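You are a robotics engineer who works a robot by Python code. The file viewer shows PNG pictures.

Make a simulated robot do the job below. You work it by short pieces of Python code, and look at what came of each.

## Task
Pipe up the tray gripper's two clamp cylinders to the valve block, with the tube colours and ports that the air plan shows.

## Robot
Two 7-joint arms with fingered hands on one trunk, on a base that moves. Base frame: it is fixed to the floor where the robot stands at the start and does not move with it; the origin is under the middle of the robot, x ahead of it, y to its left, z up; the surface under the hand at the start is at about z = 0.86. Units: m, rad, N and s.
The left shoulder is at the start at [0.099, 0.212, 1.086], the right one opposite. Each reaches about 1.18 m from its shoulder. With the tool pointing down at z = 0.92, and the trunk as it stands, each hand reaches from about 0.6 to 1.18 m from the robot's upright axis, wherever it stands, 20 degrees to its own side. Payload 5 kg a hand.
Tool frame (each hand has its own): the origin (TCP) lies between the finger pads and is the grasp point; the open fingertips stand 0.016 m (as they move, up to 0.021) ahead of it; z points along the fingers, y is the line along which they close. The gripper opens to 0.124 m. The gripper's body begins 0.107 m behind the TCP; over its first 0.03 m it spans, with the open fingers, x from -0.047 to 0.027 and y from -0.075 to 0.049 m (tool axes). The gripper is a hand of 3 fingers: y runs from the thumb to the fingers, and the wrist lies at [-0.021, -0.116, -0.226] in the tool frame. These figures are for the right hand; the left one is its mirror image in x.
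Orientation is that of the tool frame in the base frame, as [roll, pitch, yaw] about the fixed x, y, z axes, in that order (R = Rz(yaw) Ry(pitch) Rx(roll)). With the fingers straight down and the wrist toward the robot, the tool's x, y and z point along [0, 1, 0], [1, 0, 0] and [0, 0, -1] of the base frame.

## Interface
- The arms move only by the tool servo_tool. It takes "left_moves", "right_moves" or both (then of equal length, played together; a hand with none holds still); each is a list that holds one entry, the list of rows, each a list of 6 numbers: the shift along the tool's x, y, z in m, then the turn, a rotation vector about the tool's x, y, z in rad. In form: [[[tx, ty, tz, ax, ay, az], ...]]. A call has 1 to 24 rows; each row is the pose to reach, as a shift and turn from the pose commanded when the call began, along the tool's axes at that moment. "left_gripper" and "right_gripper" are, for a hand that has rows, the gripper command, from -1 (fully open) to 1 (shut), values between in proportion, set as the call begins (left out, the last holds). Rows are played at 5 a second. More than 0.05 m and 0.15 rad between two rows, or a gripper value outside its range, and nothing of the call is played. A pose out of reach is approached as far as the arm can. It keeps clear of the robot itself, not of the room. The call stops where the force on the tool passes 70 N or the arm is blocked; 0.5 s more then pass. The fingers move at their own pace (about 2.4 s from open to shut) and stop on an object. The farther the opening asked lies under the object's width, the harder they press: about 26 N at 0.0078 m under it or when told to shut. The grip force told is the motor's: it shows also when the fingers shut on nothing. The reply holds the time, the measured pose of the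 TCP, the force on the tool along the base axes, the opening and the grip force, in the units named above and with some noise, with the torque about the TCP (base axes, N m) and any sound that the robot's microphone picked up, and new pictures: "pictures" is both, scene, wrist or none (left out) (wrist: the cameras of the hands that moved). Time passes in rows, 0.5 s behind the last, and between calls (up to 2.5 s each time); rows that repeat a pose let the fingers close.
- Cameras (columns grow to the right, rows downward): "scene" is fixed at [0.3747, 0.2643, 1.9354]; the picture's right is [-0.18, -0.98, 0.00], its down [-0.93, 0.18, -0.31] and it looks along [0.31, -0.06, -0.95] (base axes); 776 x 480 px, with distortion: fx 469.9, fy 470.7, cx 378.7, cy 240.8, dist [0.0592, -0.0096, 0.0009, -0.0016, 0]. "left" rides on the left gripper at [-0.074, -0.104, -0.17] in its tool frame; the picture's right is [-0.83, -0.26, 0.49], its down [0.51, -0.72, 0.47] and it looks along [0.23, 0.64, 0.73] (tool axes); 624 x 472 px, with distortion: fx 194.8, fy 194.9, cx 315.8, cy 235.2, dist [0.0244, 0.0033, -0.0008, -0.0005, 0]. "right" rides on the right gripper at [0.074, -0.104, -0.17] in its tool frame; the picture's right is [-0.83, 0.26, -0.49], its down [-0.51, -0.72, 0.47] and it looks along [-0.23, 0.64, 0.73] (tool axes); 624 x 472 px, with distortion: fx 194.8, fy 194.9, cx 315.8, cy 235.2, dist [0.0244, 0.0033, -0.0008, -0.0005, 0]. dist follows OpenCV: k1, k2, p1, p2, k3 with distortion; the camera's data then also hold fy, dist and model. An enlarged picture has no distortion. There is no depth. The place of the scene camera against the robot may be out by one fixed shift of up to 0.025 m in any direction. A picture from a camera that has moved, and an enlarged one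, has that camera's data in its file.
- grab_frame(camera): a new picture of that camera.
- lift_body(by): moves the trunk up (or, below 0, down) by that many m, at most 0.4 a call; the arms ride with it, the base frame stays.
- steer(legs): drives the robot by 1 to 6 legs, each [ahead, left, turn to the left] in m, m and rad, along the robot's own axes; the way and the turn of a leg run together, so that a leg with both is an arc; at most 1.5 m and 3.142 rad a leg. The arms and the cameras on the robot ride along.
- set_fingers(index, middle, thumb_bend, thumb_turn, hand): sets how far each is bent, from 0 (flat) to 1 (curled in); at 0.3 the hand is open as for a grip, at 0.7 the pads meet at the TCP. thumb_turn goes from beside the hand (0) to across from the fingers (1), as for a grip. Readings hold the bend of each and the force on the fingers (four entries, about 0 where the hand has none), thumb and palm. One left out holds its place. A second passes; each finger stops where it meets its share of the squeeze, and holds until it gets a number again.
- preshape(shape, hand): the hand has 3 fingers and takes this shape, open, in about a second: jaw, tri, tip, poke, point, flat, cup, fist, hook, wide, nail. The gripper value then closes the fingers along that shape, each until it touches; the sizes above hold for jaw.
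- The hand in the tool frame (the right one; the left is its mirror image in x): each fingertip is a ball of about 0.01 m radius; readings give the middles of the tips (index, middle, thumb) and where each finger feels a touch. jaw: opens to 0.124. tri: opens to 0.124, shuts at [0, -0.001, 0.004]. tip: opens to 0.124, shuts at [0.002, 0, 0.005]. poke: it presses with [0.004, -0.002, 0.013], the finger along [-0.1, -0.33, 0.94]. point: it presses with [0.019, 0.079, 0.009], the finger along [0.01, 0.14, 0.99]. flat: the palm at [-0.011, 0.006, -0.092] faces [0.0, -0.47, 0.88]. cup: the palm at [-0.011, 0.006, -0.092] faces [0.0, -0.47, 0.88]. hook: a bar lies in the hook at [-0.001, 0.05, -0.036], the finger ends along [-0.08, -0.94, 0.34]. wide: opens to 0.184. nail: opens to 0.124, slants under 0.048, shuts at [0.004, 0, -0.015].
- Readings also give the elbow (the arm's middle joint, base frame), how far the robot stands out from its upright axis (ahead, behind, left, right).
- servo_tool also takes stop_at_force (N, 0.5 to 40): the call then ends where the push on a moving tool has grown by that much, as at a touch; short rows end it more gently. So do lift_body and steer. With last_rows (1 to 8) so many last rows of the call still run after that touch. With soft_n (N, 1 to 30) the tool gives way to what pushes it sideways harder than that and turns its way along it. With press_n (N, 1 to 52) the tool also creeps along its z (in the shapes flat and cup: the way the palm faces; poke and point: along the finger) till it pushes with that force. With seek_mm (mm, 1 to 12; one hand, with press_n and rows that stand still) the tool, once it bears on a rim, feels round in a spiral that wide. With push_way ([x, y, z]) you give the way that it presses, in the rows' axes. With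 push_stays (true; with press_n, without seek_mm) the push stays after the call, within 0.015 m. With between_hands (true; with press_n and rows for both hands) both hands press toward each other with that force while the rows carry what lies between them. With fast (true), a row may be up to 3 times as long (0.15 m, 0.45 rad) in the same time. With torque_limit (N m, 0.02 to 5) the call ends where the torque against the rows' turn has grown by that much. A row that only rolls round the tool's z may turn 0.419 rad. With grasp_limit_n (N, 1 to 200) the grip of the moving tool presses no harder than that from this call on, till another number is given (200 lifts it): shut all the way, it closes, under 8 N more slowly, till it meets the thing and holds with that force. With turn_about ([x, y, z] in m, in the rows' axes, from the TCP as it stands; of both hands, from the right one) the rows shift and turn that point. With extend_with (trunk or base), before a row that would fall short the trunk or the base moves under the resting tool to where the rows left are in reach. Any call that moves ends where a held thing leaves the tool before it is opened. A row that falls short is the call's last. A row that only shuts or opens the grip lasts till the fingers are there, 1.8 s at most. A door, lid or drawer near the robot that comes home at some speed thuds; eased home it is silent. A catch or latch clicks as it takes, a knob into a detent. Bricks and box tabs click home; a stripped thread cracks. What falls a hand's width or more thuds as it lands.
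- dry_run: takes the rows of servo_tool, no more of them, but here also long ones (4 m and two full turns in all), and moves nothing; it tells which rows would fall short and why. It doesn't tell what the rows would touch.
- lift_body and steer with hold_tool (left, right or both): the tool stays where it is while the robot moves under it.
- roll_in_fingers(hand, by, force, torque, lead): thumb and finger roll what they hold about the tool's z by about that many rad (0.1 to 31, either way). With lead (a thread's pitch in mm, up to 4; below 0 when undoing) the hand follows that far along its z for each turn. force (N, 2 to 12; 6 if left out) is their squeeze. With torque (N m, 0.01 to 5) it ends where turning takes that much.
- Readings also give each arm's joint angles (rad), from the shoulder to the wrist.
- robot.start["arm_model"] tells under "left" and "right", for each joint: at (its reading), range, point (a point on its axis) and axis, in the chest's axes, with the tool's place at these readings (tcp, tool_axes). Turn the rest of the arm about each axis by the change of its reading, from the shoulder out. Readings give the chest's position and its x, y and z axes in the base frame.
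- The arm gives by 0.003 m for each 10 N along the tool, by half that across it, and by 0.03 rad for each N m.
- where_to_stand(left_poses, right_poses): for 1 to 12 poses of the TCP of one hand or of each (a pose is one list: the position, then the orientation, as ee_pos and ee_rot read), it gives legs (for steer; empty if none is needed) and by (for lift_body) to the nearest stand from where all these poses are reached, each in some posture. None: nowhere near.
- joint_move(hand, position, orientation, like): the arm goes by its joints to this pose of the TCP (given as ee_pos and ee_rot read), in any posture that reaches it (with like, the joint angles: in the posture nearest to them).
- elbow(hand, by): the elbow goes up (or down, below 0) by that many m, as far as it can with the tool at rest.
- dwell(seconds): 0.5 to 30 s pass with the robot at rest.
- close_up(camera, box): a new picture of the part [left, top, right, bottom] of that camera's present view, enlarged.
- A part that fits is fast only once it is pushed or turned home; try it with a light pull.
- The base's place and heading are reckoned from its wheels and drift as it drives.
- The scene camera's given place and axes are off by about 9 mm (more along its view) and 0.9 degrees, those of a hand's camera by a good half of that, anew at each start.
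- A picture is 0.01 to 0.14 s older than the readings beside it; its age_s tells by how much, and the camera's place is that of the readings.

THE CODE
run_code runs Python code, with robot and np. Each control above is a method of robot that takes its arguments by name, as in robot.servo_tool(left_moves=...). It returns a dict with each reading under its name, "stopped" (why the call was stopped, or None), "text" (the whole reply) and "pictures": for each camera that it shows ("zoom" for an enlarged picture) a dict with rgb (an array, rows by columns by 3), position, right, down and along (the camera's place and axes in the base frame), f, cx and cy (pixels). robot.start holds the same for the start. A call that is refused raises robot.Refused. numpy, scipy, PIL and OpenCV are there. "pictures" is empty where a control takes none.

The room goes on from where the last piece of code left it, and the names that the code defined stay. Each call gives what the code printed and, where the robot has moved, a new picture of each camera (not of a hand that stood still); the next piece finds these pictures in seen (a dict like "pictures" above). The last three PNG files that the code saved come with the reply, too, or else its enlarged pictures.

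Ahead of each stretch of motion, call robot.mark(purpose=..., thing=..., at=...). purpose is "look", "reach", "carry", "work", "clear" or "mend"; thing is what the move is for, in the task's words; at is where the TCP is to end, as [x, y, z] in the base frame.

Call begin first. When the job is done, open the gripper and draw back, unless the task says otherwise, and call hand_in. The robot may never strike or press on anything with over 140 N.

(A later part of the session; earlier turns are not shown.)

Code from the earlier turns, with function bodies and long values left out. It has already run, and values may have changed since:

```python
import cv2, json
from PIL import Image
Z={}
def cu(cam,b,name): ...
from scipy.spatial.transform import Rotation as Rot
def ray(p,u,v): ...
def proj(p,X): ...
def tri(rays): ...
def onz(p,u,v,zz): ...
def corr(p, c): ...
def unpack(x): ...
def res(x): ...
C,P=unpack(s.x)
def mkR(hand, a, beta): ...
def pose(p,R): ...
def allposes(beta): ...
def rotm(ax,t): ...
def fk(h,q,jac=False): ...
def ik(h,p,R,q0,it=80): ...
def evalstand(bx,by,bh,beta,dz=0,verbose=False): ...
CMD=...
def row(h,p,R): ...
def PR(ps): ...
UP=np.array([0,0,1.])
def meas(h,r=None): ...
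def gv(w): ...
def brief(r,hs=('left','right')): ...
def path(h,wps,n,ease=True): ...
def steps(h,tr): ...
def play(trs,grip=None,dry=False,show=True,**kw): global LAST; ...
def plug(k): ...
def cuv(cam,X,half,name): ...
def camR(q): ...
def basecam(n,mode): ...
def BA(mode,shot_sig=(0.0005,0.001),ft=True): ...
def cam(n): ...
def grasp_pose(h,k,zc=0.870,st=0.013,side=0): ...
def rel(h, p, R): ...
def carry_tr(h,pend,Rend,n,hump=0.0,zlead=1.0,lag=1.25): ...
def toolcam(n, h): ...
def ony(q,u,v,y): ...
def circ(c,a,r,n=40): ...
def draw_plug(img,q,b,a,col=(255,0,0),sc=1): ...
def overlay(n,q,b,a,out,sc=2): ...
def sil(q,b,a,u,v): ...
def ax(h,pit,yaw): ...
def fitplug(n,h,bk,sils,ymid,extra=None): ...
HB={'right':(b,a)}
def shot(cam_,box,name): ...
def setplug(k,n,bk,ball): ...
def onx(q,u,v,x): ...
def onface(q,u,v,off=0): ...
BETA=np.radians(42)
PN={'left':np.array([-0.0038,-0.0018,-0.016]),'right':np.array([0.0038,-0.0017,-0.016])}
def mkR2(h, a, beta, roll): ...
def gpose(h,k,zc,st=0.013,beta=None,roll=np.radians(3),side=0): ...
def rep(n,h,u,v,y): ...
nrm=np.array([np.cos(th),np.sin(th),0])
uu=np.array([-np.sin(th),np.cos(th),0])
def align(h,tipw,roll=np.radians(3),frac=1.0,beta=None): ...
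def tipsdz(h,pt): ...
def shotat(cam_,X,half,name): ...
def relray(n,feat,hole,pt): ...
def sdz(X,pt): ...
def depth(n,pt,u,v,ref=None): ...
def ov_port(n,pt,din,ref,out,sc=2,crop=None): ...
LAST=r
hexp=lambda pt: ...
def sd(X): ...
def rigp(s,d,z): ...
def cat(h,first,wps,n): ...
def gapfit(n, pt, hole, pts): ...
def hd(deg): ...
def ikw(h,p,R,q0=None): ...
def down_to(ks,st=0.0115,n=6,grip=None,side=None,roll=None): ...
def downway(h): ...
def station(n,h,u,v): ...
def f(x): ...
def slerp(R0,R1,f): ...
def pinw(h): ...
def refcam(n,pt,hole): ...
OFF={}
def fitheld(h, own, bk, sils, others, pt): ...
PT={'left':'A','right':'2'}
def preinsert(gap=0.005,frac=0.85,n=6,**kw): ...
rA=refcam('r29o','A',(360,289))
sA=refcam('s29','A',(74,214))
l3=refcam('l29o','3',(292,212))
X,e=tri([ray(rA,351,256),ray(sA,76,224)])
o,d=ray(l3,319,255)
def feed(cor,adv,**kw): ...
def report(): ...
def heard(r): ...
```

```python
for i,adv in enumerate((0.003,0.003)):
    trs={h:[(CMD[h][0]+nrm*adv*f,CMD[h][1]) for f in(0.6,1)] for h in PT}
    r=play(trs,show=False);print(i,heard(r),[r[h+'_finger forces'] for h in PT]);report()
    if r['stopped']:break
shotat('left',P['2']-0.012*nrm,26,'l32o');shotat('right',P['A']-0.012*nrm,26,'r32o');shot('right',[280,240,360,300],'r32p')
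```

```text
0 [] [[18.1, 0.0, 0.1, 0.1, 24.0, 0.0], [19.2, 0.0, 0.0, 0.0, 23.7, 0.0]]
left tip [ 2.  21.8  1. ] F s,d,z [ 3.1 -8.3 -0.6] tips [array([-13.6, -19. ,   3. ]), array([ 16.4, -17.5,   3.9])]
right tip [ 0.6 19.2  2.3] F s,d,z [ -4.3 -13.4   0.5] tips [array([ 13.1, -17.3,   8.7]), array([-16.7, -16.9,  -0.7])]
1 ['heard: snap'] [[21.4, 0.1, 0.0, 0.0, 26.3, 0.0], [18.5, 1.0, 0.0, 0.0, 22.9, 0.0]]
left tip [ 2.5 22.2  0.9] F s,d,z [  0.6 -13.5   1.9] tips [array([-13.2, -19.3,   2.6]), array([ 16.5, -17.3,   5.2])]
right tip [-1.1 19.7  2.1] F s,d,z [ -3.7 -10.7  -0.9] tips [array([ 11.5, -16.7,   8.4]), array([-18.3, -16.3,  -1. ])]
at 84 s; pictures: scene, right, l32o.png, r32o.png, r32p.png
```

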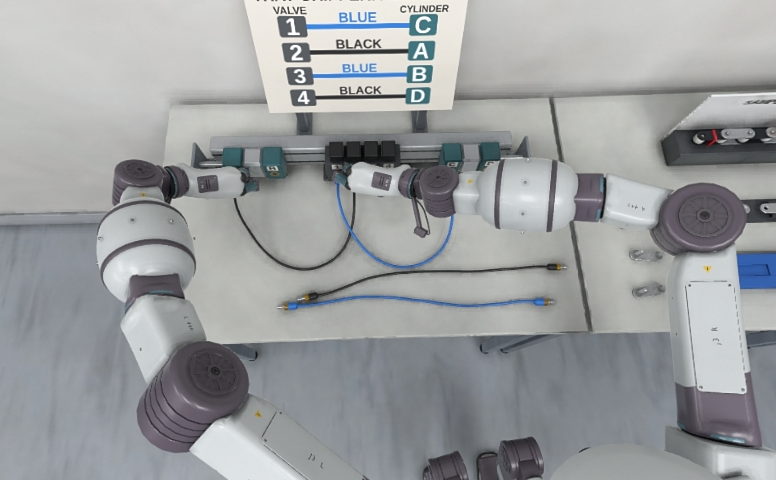

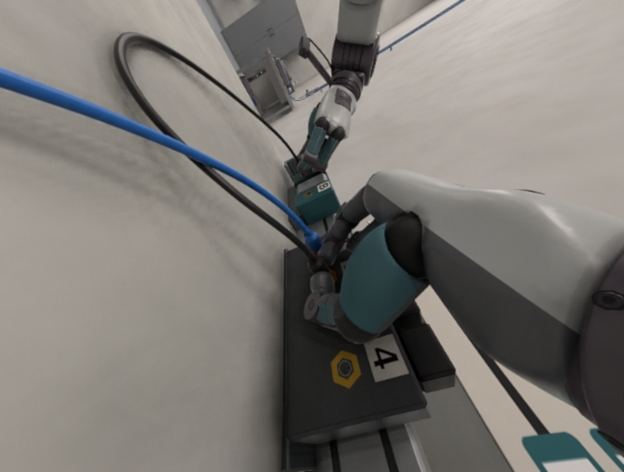

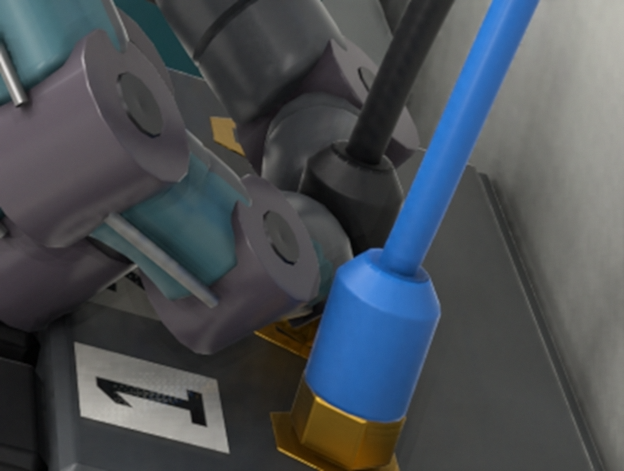

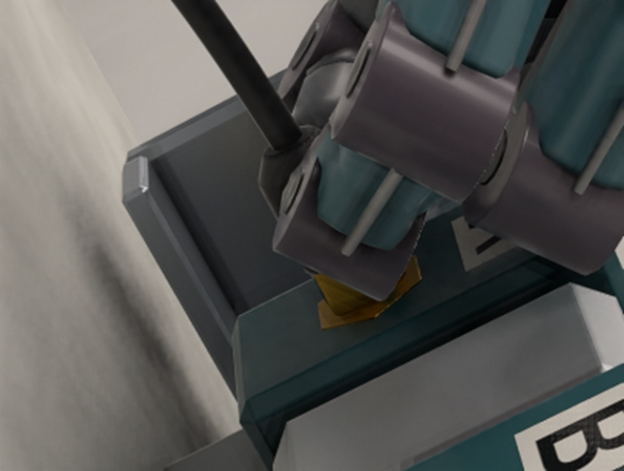

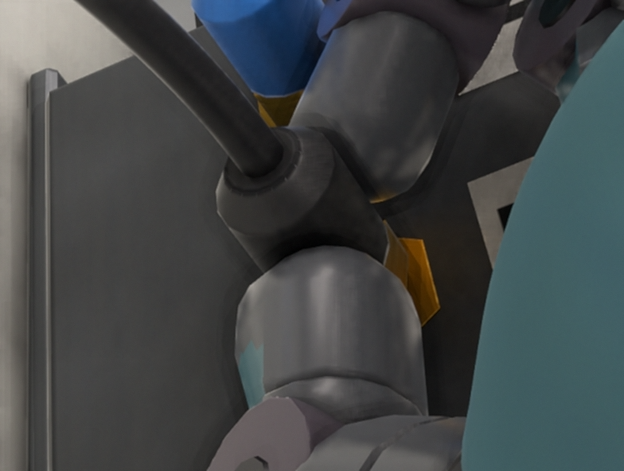

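```python
r=robot.dwell(seconds=0.5);LAST=r;brief(r);report()
shotat('left',P['2']-0.012*nrm,26,'l33o');shotat('right',P['A']-0.012*nrm,26,'r33o');shot('right',[280,240,360,300],'r33p')
```

```text
t 84.2 stopped: None
  left [0.9345, 0.4933, 0.9117] [3.074, -0.629, -0.145] F [-14.1, 4.0, 2.0] T [-0.04, -0.03, 0.21] w 0.0083 gf 21.7 ff [21.3, 0.0, 0.1, 0.0, 26.4, 0.1] tips [-0.0104, 0.0117, -0.0143] [-0.0067, -0.0178, -0.0168]
    vs cmd [-0.0044  0.0009  0.0017] [-0.0006 -0.0088  0.0093] q [-0.445, 2.421, 0.337, 0.901, 0.309, 1.187, 0.567]
  right [0.8884, 0.2219, 0.9118] [2.64, 0.541, 2.683] F [-11.4, -1.2, -1.0] T [0.0, -0.05, -0.06] w 0.0079 gf 22.6 ff [18.7, 1.1, 0.0, 0.0, 22.8, 0.0] tips [0.0077, 0.0127, -0.0139] [0.0049, -0.0183, -0.0165]
    vs cmd [-0.0092  0.0001  0.0007] [ 0.0017 -0.0067  0.0062] q [2.416, 0.3, -1.946, 1.559, 0.468, -0.293, 0.838]
  > left_mean force: [-13.0, 3.64, 2.01]
  > left_touch: [[-0.0088, 0.0061, -0.0099], -, [-0.0035, -0.0096, -0.0075]]
  > right_mean force: [-11.48, -1.64, -1.54]
  > right_touch: [[0.0031, 0.0061, -0.0081], [-0.0235, 0.0294, -0.0282], [0.0012, -0.0109, -0.0071]]
left tip [ 2.5 22.2  0.9] F s,d,z [  1.4 -13.4   2. ] tips [array([-13.2, -19.3,   2.6]), array([ 16.5, -17.3,   5.2])]
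right tip [-1.  19.8  2.1] F s,d,z [ -3.5 -11.   -1.5] tips [array([ 11.5, -16.6,   8.4]), array([-18.3, -16.3,  -1. ])]
at 84 s; pictures: scene, l33o.png, r33o.png, r33p.png
```

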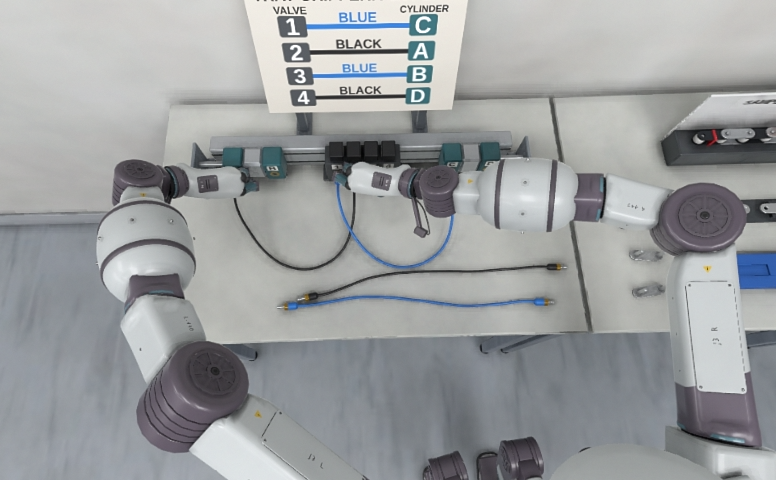

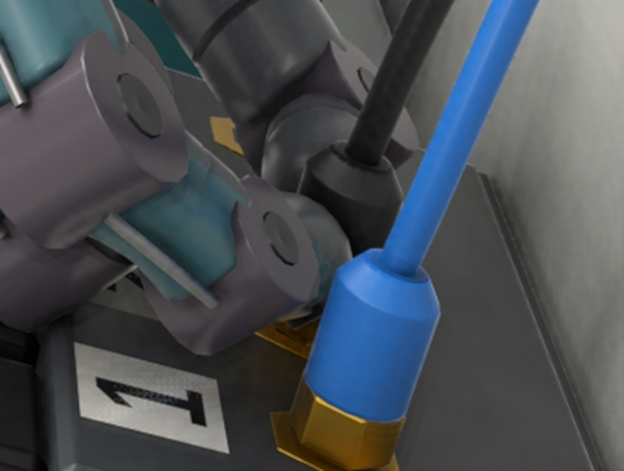

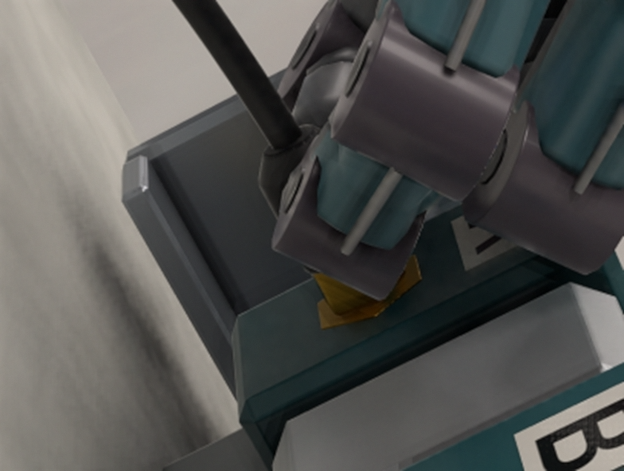

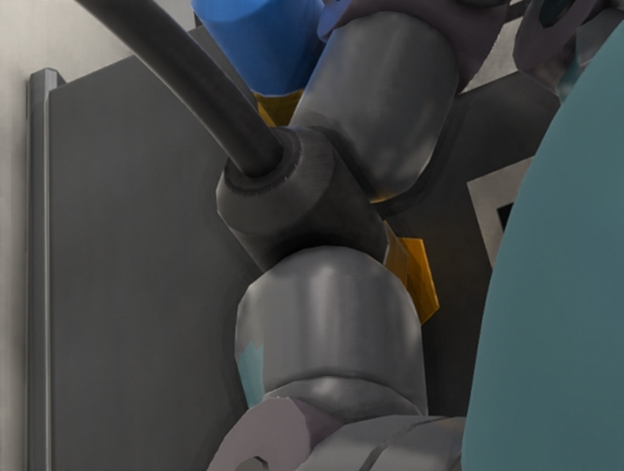

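```python
def hexc(pt,deg):return P[pt]+0.0116*(np.cos(np.radians(deg))*uu+np.sin(np.radians(deg))*UP)
def refX(n,X,uv):
    q=dict(cam(n));d=proj(q,X)[0]-np.array(uv);q['cx']-=d[0];q['cy']-=d[1];print(' ',n,'shift',d.round(1));return q
def depthq(q,pt,u,v):
    o,dr=ray(q,u,v);t=np.linalg.lstsq(np.stack([nrm,-dr],1),o-P[pt],rcond=None)[0]
    X=P[pt]+t[0]*nrm;print(pt,'nipple in',round(47.2+t[0]*1000,1),'miss mm',round(1000*np.linalg.norm(np.cross(X-o,dr)),1))
for n,pt in(('l33o','1'),('r33o','A'),('r33p','2')):print(n,[(d,proj(cam(n),hexc(pt,d))[0].round(0).tolist()) for d in range(0,360,60)])
q=refX('l33o',hexc('1',120),(270,414));depthq(q,'1',399,268);depthq(q,'2',363,155)
q=refX('r33o',hexc('A',240),(320,328));depthq(q,'A',287,143)
q=refX('r33p',hexc('2',120),(440,307));depthq(q,'2',260,160)
img=cv2.resize(np.ascontiguousarray(Z['r33p']['rgb']),None,fx=2,fy=2,interpolation=cv2.INTER_CUBIC);img=np.clip(img*1.7,0,255).astype(np.uint8);draw_plug(img,q,P['2']-0.0305*nrm,nrm,sc=2);Image.fromarray(img[200:800,350:1000]).save('o1.png')
```

```text
l33o [(0, [344.0, 471.0]), (60, [276.0, 436.0]), (120, [269.0, 400.0]), (180, [327.0, 400.0]), (240, [392.0, 433.0]), (300, [402.0, 469.0])]
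r33o [(0, [365.0, 262.0]), (60, [417.0, 249.0]), (120, [423.0, 274.0]), (180, [375.0, 312.0]), (240, [323.0, 324.0]), (300, [318.0, 299.0])]
r33p [(0, [347.0, 225.0]), (60, [422.0, 231.0]), (120, [439.0, 299.0]), (180, [376.0, 363.0]), (240, [298.0, 353.0]), (300, [287.0, 283.0])]
  l33o shift [ -0.9 -13.6]
1 nipple in 17.1 miss mm 1.1
2 nipple in 16.3 miss mm 0.3
  r33o shift [ 2.5 -4.3]
A nipple in 17.4 miss mm 0.8
  r33p shift [-0.7 -8. ]
2 nipple in 15.7 miss mm 0.5
at 84 s; pictures: o1.png
```

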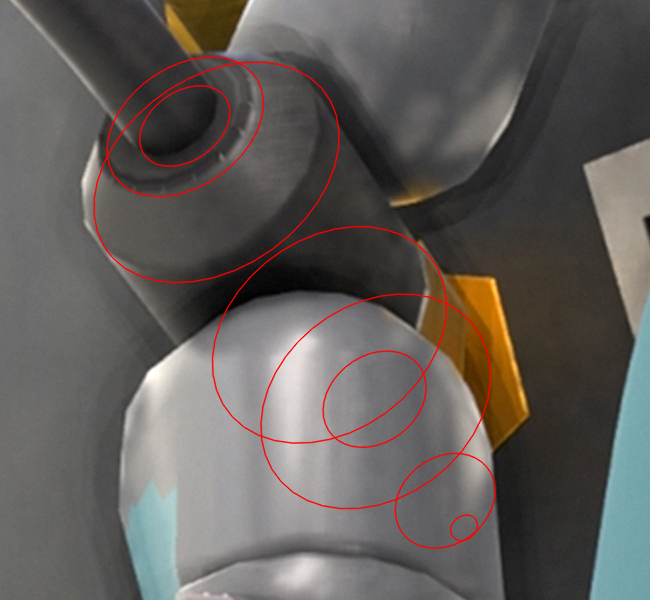

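```python
h='right';p,R=CMD[h];c=p+R@PN[h]
def tilt(p,R,h,deg):
    c=p+R@PN[h];R2=Rot.from_rotvec(-uu*np.radians(deg)).as_matrix()@R;return c-R2@PN[h],R2
p1,R1=tilt(p,R,h,2.5);print(np.degrees(np.arcsin(R[:,2]@nrm)),np.degrees(np.arcsin(R1[:,2]@nrm)))
tr=[(p1-0.0007*uu-0.0003*UP+nrm*d,R1) for d in(0.001,0.003,0.004,0.004)]
r=play({h:tr});report()
shotat('left',P['2']-0.012*nrm,26,'l34o');shot('right',[280,240,360,300],'r34p')
```

```text
34.603342527656366 36.89367688221142
t 85.0 stopped: None
  right [0.8916, 0.2224, 0.913] [2.628, 0.576, 2.674] F [-19.8, -2.4, -2.2] T [-0.03, -0.16, -0.06] w 0.008 gf 22.0 ff [19.1, 2.0, 0.0, 0.0, 25.3, 0.0] tips [0.0076, 0.012, -0.0137] [0.0063, -0.0176, -0.0155]
    vs cmd [-0.0102  0.002   0.0016] [0.0023 0.0005 0.0037] q [2.393, 0.307, -1.92, 1.566, 0.422, -0.318, 0.826]
  > left_touch: [[-0.0096, 0.0063, -0.0103], -, [-0.0033, -0.0097, -0.0072]]
  > right_touch: [[0.003, 0.0059, -0.0079], [-0.0227, 0.0282, -0.0294], [0.0014, -0.0109, -0.0074]]
  > right joints allow a turn about the tool's z of: [2.967, -2.967]
left tip [ 2.6 22.2  1. ] F s,d,z [  1.8 -11.9   0.8] tips [array([-13.1, -19.4,   2.5]), array([ 16.6, -17.3,   5.1])]
right tip [-0.1 22.6  4.1] F s,d,z [ -5.7 -19.1  -2.2] tips [array([ 11.9, -13.7,   8.7]), array([-15.9, -13.8,  -1.5])]
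at 85 s; pictures: scene, l34o.png, r34p.png
```

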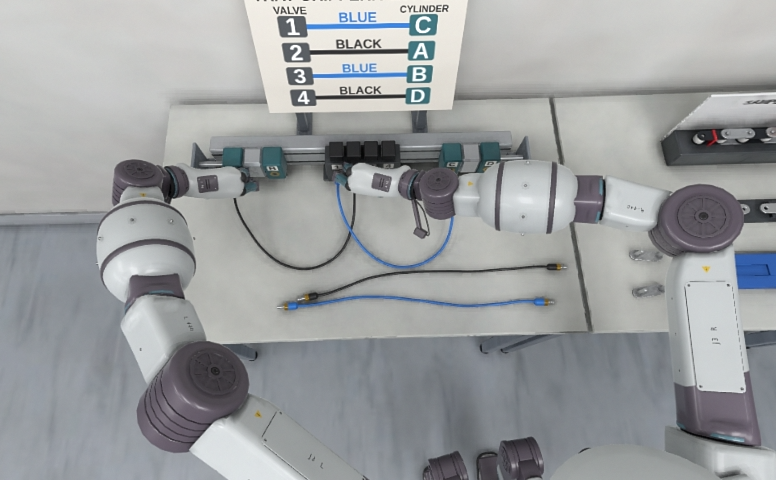

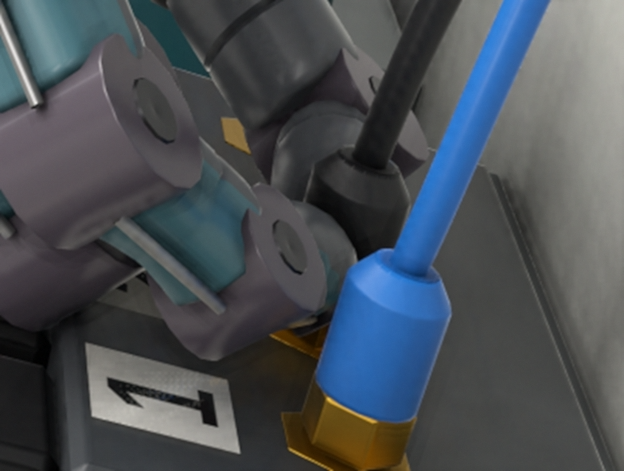

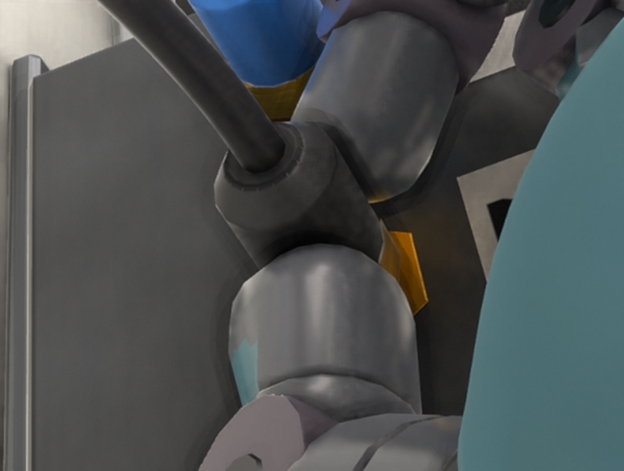

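```python
dd={'left':-0.0125*nrm,'right':-0.0155*nrm-0.0008*uu-0.0004*UP}
trs={h:[(CMD[h][0]+dd[h]*f,CMD[h][1]) for f in(0.35,0.7,0.9,1,1,1)] for h in dd}
r=play(trs);report()
shotat('left',P['2']-0.012*nrm,26,'l35o');shotat('right',P['A']-0.012*nrm,26,'r35o')
```

```text
t 86.3 stopped: None
  left [0.9299, 0.4942, 0.9105] [3.075, -0.631, -0.145] F [5.7, 2.5, 2.5] T [-0.03, 0.06, 0.18] w 0.0072 gf 21.5 ff [17.5, 0.0, 0.1, 0.0, 22.4, 0.0] tips [-0.0104, 0.0117, -0.0143] [-0.0039, -0.0175, -0.0159]
    vs cmd [ 0.0034 -0.0003  0.0005] [-0.0001 -0.0109  0.0099] q [-0.429, 2.4, 0.351, 0.929, 0.283, 1.171, 0.571]
  right [0.8893, 0.2223, 0.9112] [2.63, 0.575, 2.667] F [6.4, 0.5, 2.7] T [0.04, 0.07, -0.05] w 0.0066 gf 22.5 ff [19.4, 0.1, 0.1, 0.0, 16.8, 0.0] tips [0.0064, 0.0133, -0.013] [0.0028, -0.0167, -0.0153]
    vs cmd [0.0029 0.0001 0.0002] [ 0.0012  0.0022 -0.0044] q [2.396, 0.311, -1.922, 1.588, 0.394, -0.342, 0.857]
  > left_mean force: [6.5, 2.81, 3.79]
  > left_touch: [[-0.009, 0.0053, -0.0111], -, [0.0003, -0.0098, -0.0073]]
  > right_mean force: [6.18, 0.91, 3.35]
  > right_touch: [[0.0016, 0.0067, -0.007], -, [0.0005, -0.0098, -0.0071]]
  > left joints allow a turn about the tool's z of: [6.283, -1.396]
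  > right joints allow a turn about the tool's z of: [2.793, -2.967]
left tip [ 2.6 17.5 -0.3] F s,d,z [3.9 5.9 3.8] tips [array([-13.1, -24. ,   1.4]), array([ 16.3, -19.2,   4.9])]
right tip [-0.7 20.4  2.3] F s,d,z [1.9 5.9 3.4] tips [array([ 12.7, -14.5,   7.5]), array([-16.3, -13.3,  -1.1])]
at 86 s; pictures: scene, l35o.png, r35o.png
```

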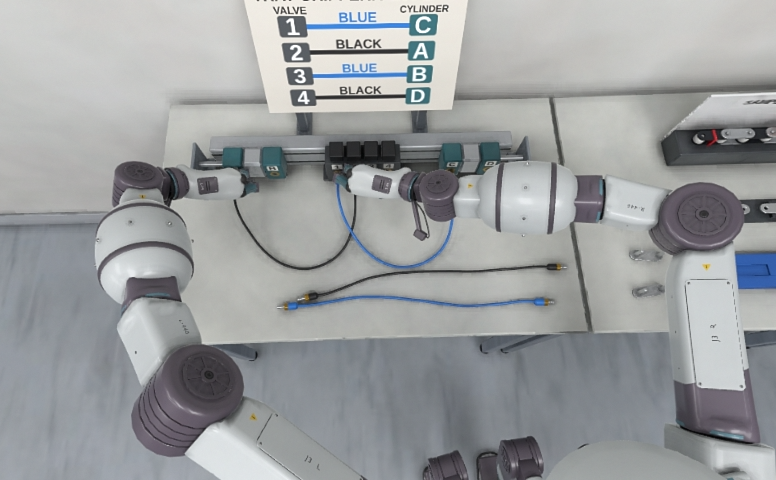

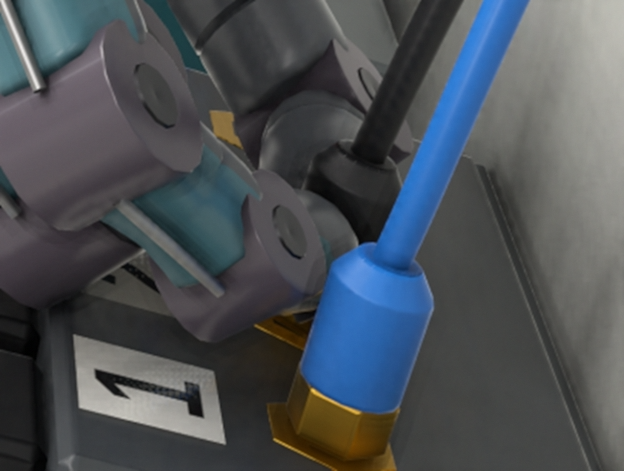

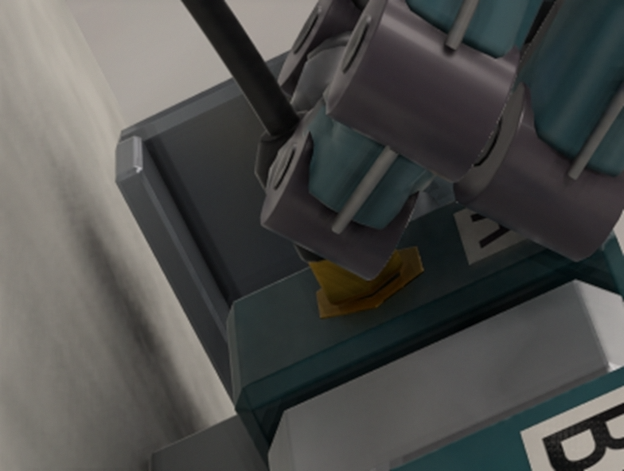

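```python
dd={'left':-0.004*nrm+0.0006*uu+0.0008*UP,'right':-0.0042*nrm+0.0003*uu+0.0008*UP}
trs={h:[(CMD[h][0]+dd[h]*f,CMD[h][1]) for f in(0.7,1,1,1)] for h in dd}
r=play(trs);report()
shotat('left',P['2']-0.012*nrm,26,'l36o');shotat('right',P['A']-0.012*nrm,26,'r36o');shot('scene',[260,240,400,327],'s36')
```

```text
t 87.6 stopped: None
  left [0.9295, 0.4928, 0.9111] [3.078, -0.631, -0.149] F [12.9, 2.1, 3.6] T [0.0, 0.08, 0.11] w 0.0051 gf 21.7 ff [17.1, 0.0, 0.0, 0.1, 20.9, 0.1] tips [-0.0089, 0.0113, -0.0141] [-0.0022, -0.0186, -0.0157]
    vs cmd [ 0.0068 -0.0029  0.0003] [ 0.0023 -0.0113  0.0076] q [-0.421, 2.396, 0.347, 0.942, 0.278, 1.166, 0.569]
  right [0.8889, 0.2208, 0.9111] [2.632, 0.573, 2.661] F [9.7, -0.9, 1.8] T [0.04, 0.12, -0.14] w 0.0066 gf 21.7 ff [17.2, 0.0, 0.1, 0.0, 16.5, 0.1] tips [0.0114, 0.0115, -0.0132] [0.0028, -0.0167, -0.0153]
    vs cmd [ 0.0066 -0.0024 -0.0007] [ 0.0007  0.0047 -0.0115] q [2.398, 0.312, -1.92, 1.593, 0.396, -0.351, 0.859]
  > left_mean force: [12.23, 2.3, 1.95]
  > left_touch: [[-0.0092, 0.0054, -0.0112], -, [0.0007, -0.0104, -0.0071]]
  > right_mean force: [9.06, -2.33, 2.89]
  > right_touch: [[0.0115, 0.0065, -0.0116], -, [0.002, -0.0099, -0.0085]]
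  > left joints allow a turn about the tool's z of: [6.283, -1.396]
  > right joints allow a turn about the tool's z of: [2.793, -2.967]
left tip [ 1.1 17.4  0.3] F s,d,z [ 4.3 11.7  2. ] tips [array([-14.1, -22.9,   2.6]), array([ 15.9, -17.8,   6.3])]
right tip [-2.4 20.2  2.1] F s,d,z [-0.8  9.3  2.9] tips [array([ 10.8, -18.7,   4.2]), array([-17.8, -13.6,  -1.2])]
at 88 s; pictures: scene, l36o.png, r36o.png, s36.png
```

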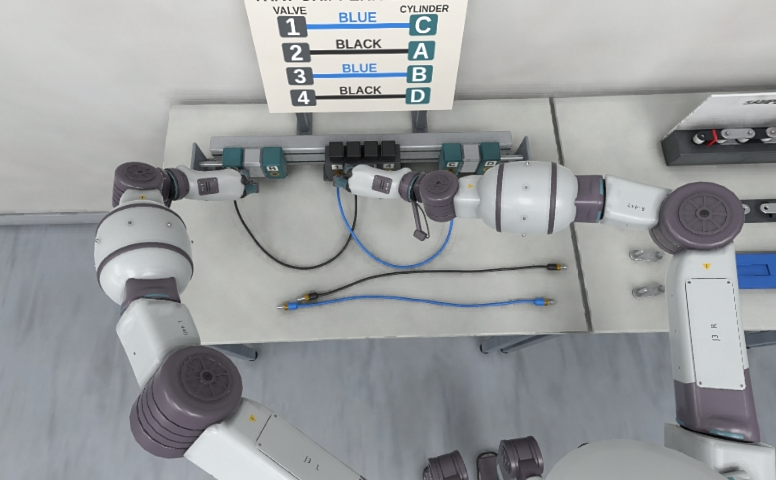

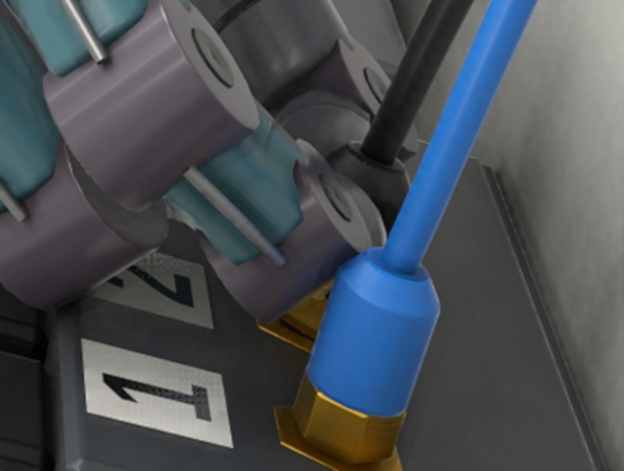

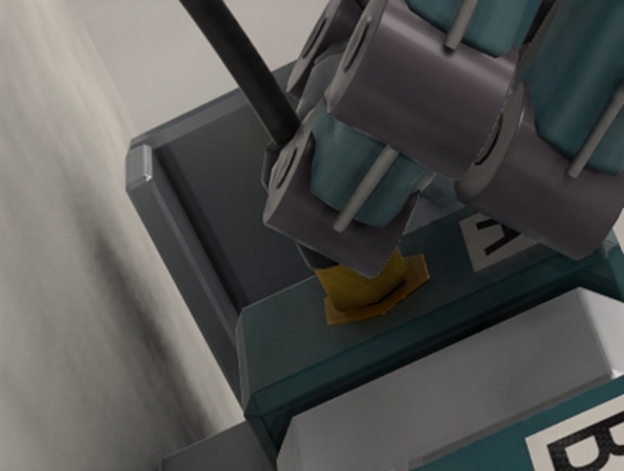

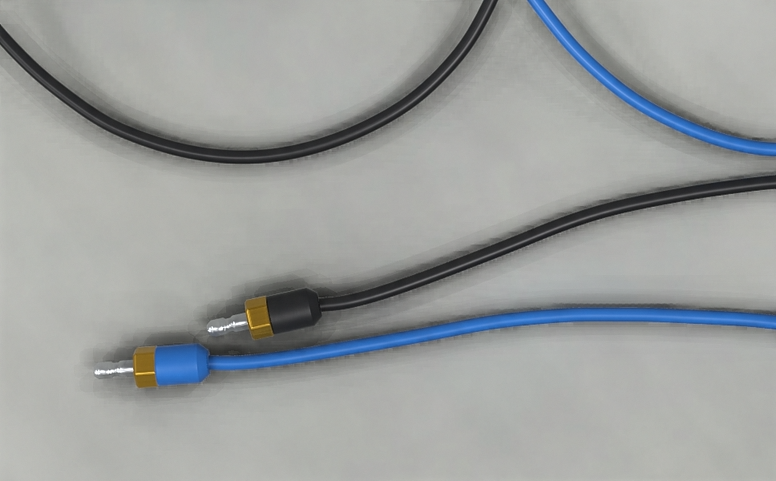

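```python
h='right'
r=play({h:[(CMD[h][0]+(-0.0035*nrm+0.0006*UP)*f,CMD[h][1]) for f in(0.7,1,1,1)]});report()
shotat('left',P['2']-0.012*nrm,26,'l37o');shot('right',[280,240,360,300],'r37p')
```

```text
t 88.6 stopped: None
  right [0.8836, 0.2231, 0.9106] [2.631, 0.575, 2.671] F [8.9, 0.5, 1.4] T [-0.01, 0.07, 0.11] w 0.0059 gf 21.3 ff [22.3, 0.0, 0.1, 0.1, 16.8, 0.1] tips [0.0049, 0.014, -0.0136] [0.0045, -0.0169, -0.0152]
    vs cmd [ 0.0047 -0.0007 -0.0018] [ 0.0005  0.0026 -0.001 ] q [2.398, 0.314, -1.92, 1.602, 0.396, -0.353, 0.855]
  > left_mean force: [11.34, 0.66, 2.62]
  > left_touch: [[-0.0091, 0.0051, -0.0107], -, [-0.0006, -0.0107, -0.0073]]
  > right_mean force: [9.18, 0.33, 1.51]
  > right_touch: [[0.0008, 0.0065, -0.0063], -, [-0.0002, -0.0087, -0.008]]
  > right joints allow a turn about the tool's z of: [2.793, -2.967]
left tip [ 1.3 17.3  0.5] F s,d,z [ 2.5 11.1  2.6] tips [array([-13.9, -23. ,   2.8]), array([ 16.1, -18. ,   6.5])]
right tip [-0.8 14.6  1.7] F s,d,z [1.9 9.  1.5] tips [array([ 12.6, -19.5,   8.5]), array([-16.2, -20.3,  -2.8])]
at 89 s; pictures: scene, right, l37o.png, r37p.png
```

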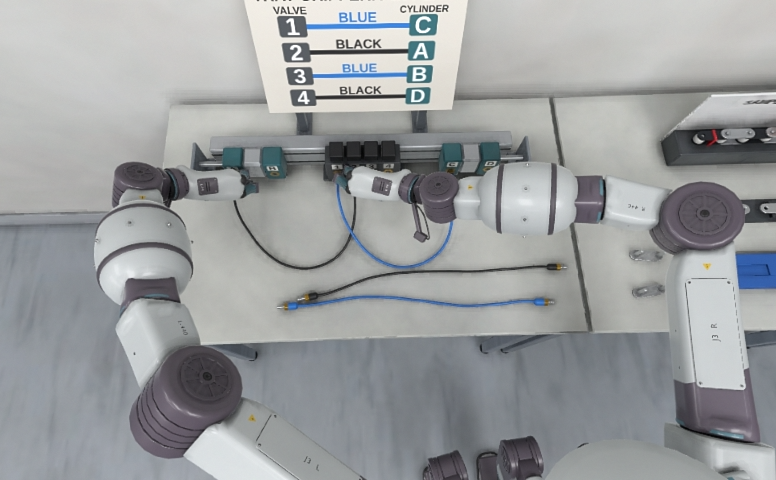

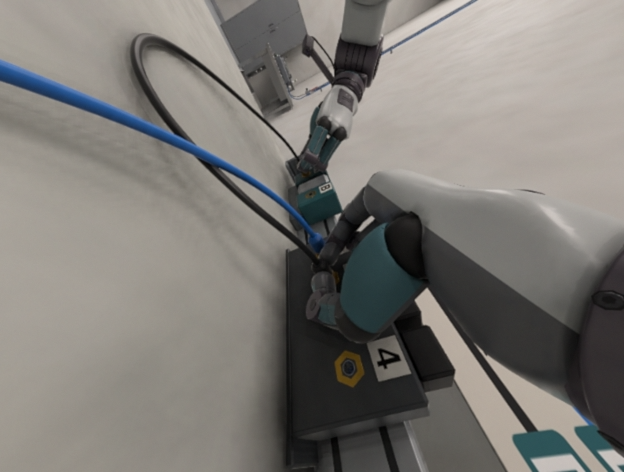

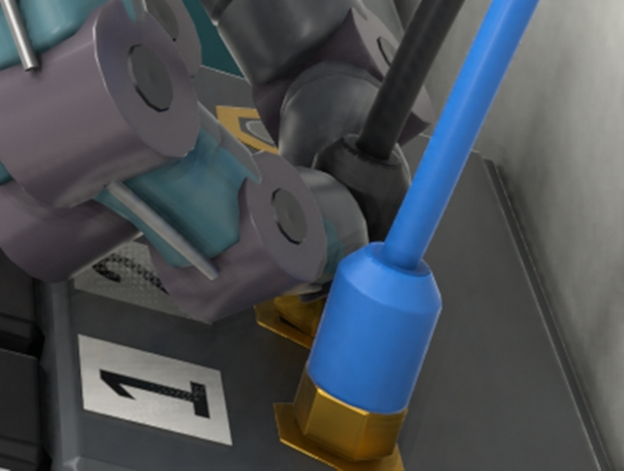

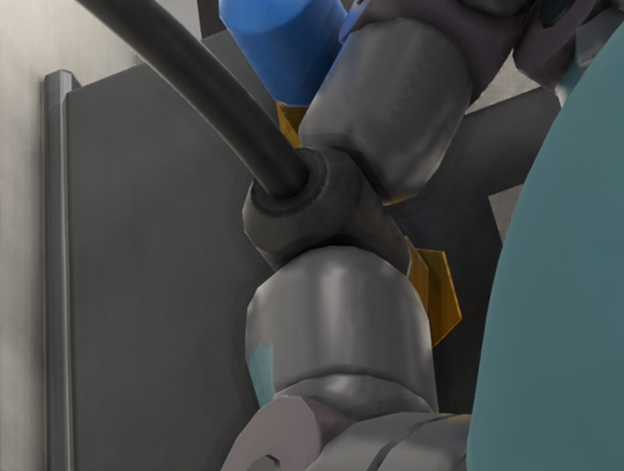

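```python
setplug('T4L','s36',(208,363),(101,370));setplug('T3L','s36',(320,304),(214,326))
shot('scene',[490,250,590,312],'s37R')
print(sd(P['T4L_bk']),sd(P['T3L_bk']))
cp=np.array(LAST['chest position']);cR=np.array(LAST['chest axes']).T
for h,k in(('left','T4L'),('right','T4R'),('left','T3L'),('right','T3R')):
    p,R=gpose(h,k,0.871);print(k,ikw(h,p,R),robot.dry_run(**{h+'_moves':[[row(h,p+UP*0.04,R),row(h,p,R)]]})['text'].split('\n')[0][:400])
```

```text
T4L s36 [0.6085 0.4041 0.8685] 0.0438 82.6
T3L s36 [0.6239 0.3554 0.8685] 0.0444 90.8
[ 0.1556 -0.3089  0.8685] [ 0.1101 -0.2856  0.8685]
T4L (array([-0.05,  1.94,  0.44,  2.43,  0.56, -1.41,  1.  ]), np.float64(0.0), 3, np.float64(0.08), array([0.24, 0.65, 1.21])) every row is in reach
T4R (array([ 2.77,  0.3 , -2.21,  2.44,  1.39, -1.84,  1.98]), np.float64(0.0), 3, np.float64(0.08), array([ 0.51, -0.33,  1.31])) every row is in reach
T3L (array([-0.25,  2.14,  0.65,  2.39,  0.7 , -1.58,  1.22]), np.float64(0.0), 3, np.float64(0.12), array([0.33, 0.6 , 1.24])) every row is in reach
T3R (array([ 2.71,  0.54, -2.23,  2.37,  1.12, -1.85,  1.68]), np.float64(0.0), 3, np.float64(0.15), array([ 0.48, -0.43,  1.27])) every row is in reach
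at 89 s; pictures: scene, s37R.png
```

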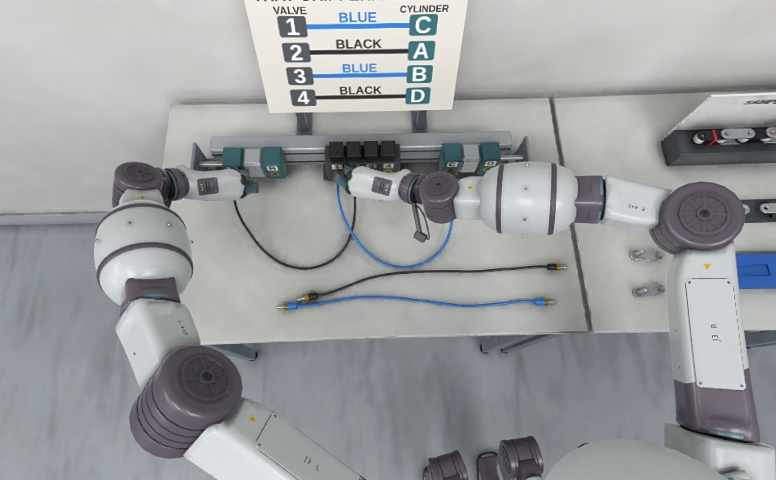

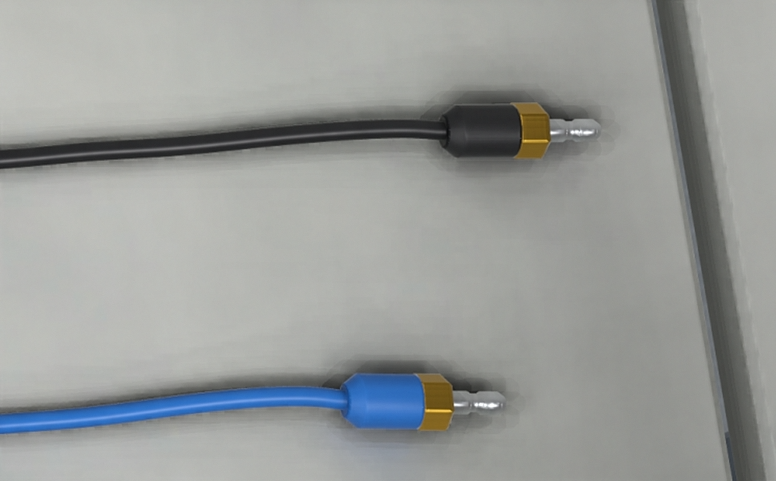

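```python
setplug('T4R','s37R',(343,399),(493,402));setplug('T3R','s37R',(443,130),(589,130))
def release(hs,unload,w=0.026):
    trs={}
    for h in hs:
        p,R=CMD[h];p=p+unload[h]*nrm
        trs[h]=[(p,R)]*3+[(p-0.003*nrm+0.006*UP,R),(p-0.011*nrm+0.02*UP,R),(p-0.022*nrm+0.04*UP,R)]
    r=play(trs,grip={h:gv(w) for h in hs},show=False);print('release',heard(r));return r
robot.mark(purpose='clear',thing='black tube plugs in A and 2',at=list(map(float,CMD['right'][0]-0.02*nrm+0.04*UP)))
r=release(('left','right'),{'left':0.0055,'right':0.004})
if not r['stopped']:
    trs={}
    p,R=gpose('left','T4L',0.912);trs['left']=path('left',[((CMD['left'][0]+p)/2+UP*0.025,slerp(CMD['left'][1],R,0.5)),(p,R)],17)
    R2=mkR2('right',nrm,BETA,np.radians(3));p2=P['C']-0.027*nrm+0.03*UP-R2@PN['right']
    trs['right']=path('right',[((CMD['right'][0]+p2)/2+0.012*UP-0.012*nrm,slerp(CMD['right'][1],R2,0.5)),(p2,R2)],17)
    play(trs,dry=True)
    robot.mark(purpose='reach',thing='blue plug in port C, and the second blue tube',at=list(map(float,p2-0.03*UP)))
    r=play(trs)
    shot('scene',[322,160,370,190],'s38a');shot('scene',[214,160,262,190],'s38b');shotat('right',P['C']-0.02*nrm,50,'r38')
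```

```text
T4R s37R [ 0.5137 -0.1273  0.8685] 0.0443 -102.3
T3R s37R [ 0.5867 -0.1815  0.8685] 0.0443 -101.1
release []
{'left': array([0.022, 0.123]), 'right': array([0.017, 0.029])}
every row is in reach
left fingertips at the last pose, as now bent (base frame): [[0.636, 0.413, 0.909], [0.605, 0.4, 0.951], [0.589, 0.418, 0.908]]
right fingertips at the last pose, as now bent (base frame): [[0.829, 0.021, 0.944], [0.809, -0.005, 0.986], [0.821, -0.026, 0.944]]
t 94.3 stopped: None
  left [0.6158, 0.428, 0.902] [3.054, -0.735, 1.502] F [0.1, 0.5, 0.2] T [0.0, 0.01, -0.01] w 0.0271 gf 0.0 ff [0.0, 0.1, 0.0, 0.1, 0.1, 0.1] tips [-0.0037, 0.0228, -0.0131] [-0.0032, -0.0244, -0.0161]
    vs cmd [ 0.0016 -0.0021 -0.0008] [ 0.0022 -0.013   0.0018] q [0.229, 2.321, 0.096, 2.442, 0.649, -1.168, 1.304]
  right [0.8369, -0.0027, 0.9359] [3.07, 0.727, 2.928] F [-0.3, -0.4, 0.3] T [0.02, -0.01, -0.03] w 0.0269 gf 0.0 ff [0.1, 0.0, 0.1, 0.0, 0.0, 0.0] tips [0.0052, 0.0237, -0.0135] [0.0026, -0.0237, -0.0164]
    vs cmd [-0.0023  0.0008 -0.    ] [0.0019 0.0045 0.0017] q [2.62, 0.648, -2.047, 1.897, 1.002, -0.482, 0.077]
  > left joints allow a turn about the tool's z of: [0.698, -1.571]
  > right joints allow a turn about the tool's z of: [3.142, -0.175]
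at 94 s; pictures: scene, right, left, s38a.png, s38b.png, r38.png
```

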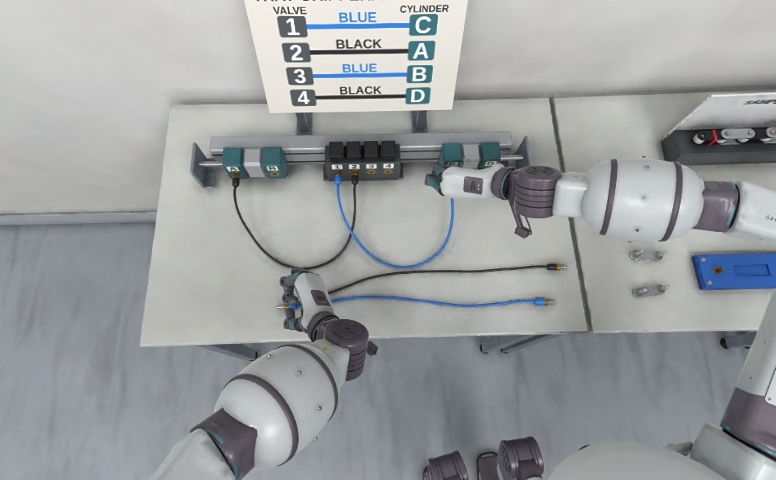

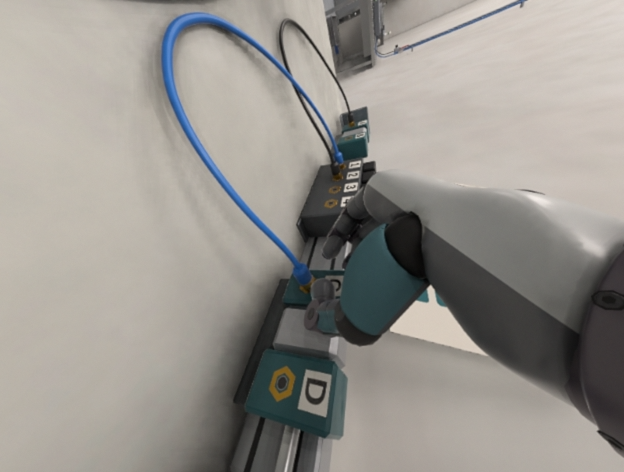

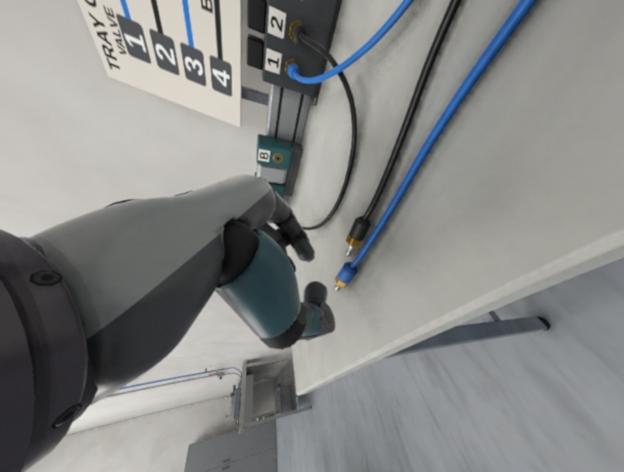

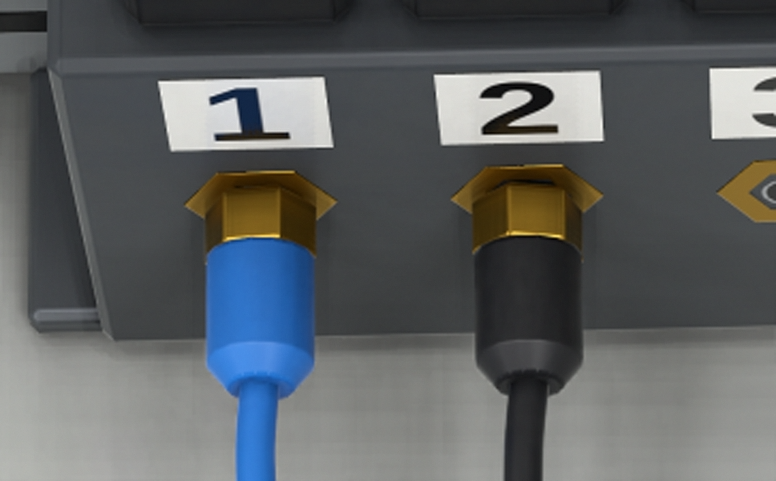

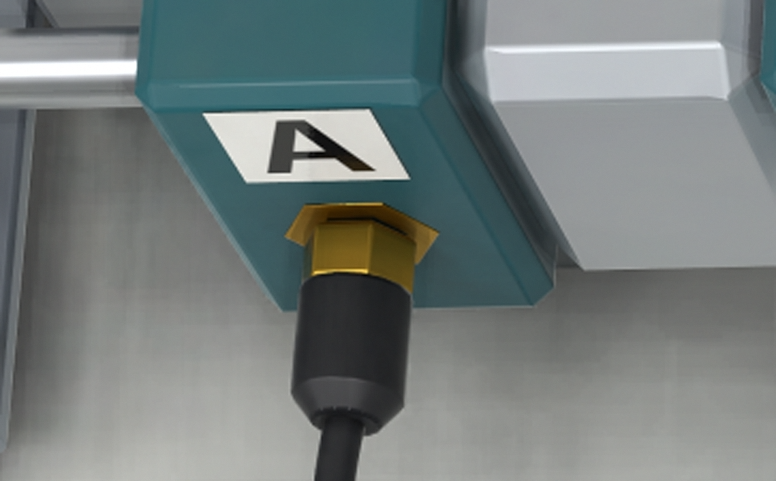

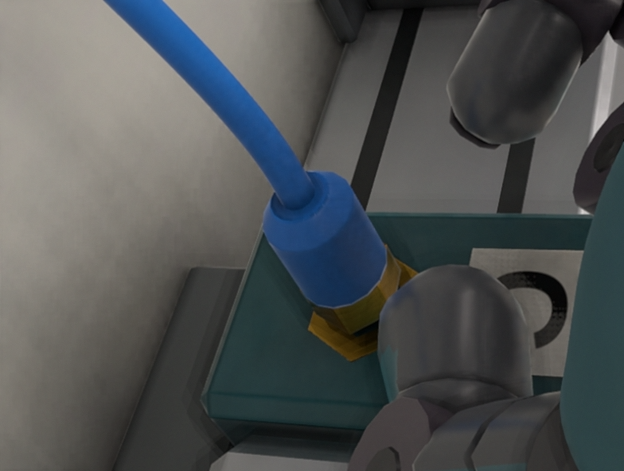

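```python
q=refX('r38',hexc('C',240),(351,361));depthq(q,'C',297,197)
trs={}
h='right';R=mkR2(h,nrm,BETA,np.radians(3));p=P['C']-0.0228*nrm+0.0025*UP-R@PN[h];p,R=rel(h,p,R);trs[h]=path(h,[(p,R)],6)
h='left';p,R=gpose(h,'T4L',0.8738,st=0.0128,roll=np.radians(2.5),side=-0.001);p,R=rel(h,p,R);trs[h]=path(h,[(p+UP*0.016,R),(p,R)],6)
r=play(trs)
shot('right',[280,240,360,300],'r39p');shot('left',[275,225,375,301],'l39p')
```

```text
r38 shift [-47.  -31.1]
C nipple in 2.3 miss mm 3.7
t 95.8 stopped: None
  right [0.842, -0.0038, 0.9086] [3.069, 0.737, 2.929] F [-0.4, 1.3, 0.5] T [0.0, -0.02, -0.02] w 0.0269 gf 0.1 ff [0.0, 0.1, 0.0, 0.1, 0.0, 0.0] tips [0.0052, 0.0237, -0.0135] [0.0026, -0.0237, -0.0164]
    vs cmd [-0.0037  0.0012  0.0002] [ 0.0024 -0.0009  0.0051] q [2.557, 0.651, -2.028, 1.887, 0.922, -0.485, 0.105]
  left [0.6122, 0.4301, 0.8639] [3.084, -0.729, 1.484] F [0.1, -0.7, 0.7] T [0.01, 0.03, -0.03] w 0.0271 gf 0.1 ff [0.1, 0.0, 0.0, 0.0, 0.7, 0.1] tips [-0.0037, 0.0228, -0.0131] [-0.0032, -0.0244, -0.0161]
    vs cmd [ 0.0007 -0.002  -0.0014] [-0.0008 -0.0119  0.0056] q [0.133, 2.299, 0.106, 2.428, 0.588, -1.189, 1.335]
  > left_touch: [-, -, [-0.0097, -0.0181, -0.0062]]
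  > left joints allow a turn about the tool's z of: [0.698, -1.571]
  > right joints allow a turn about the tool's z of: [3.142, -0.175]
at 96 s; pictures: scene, right, left, r39p.png, l39p.png
```

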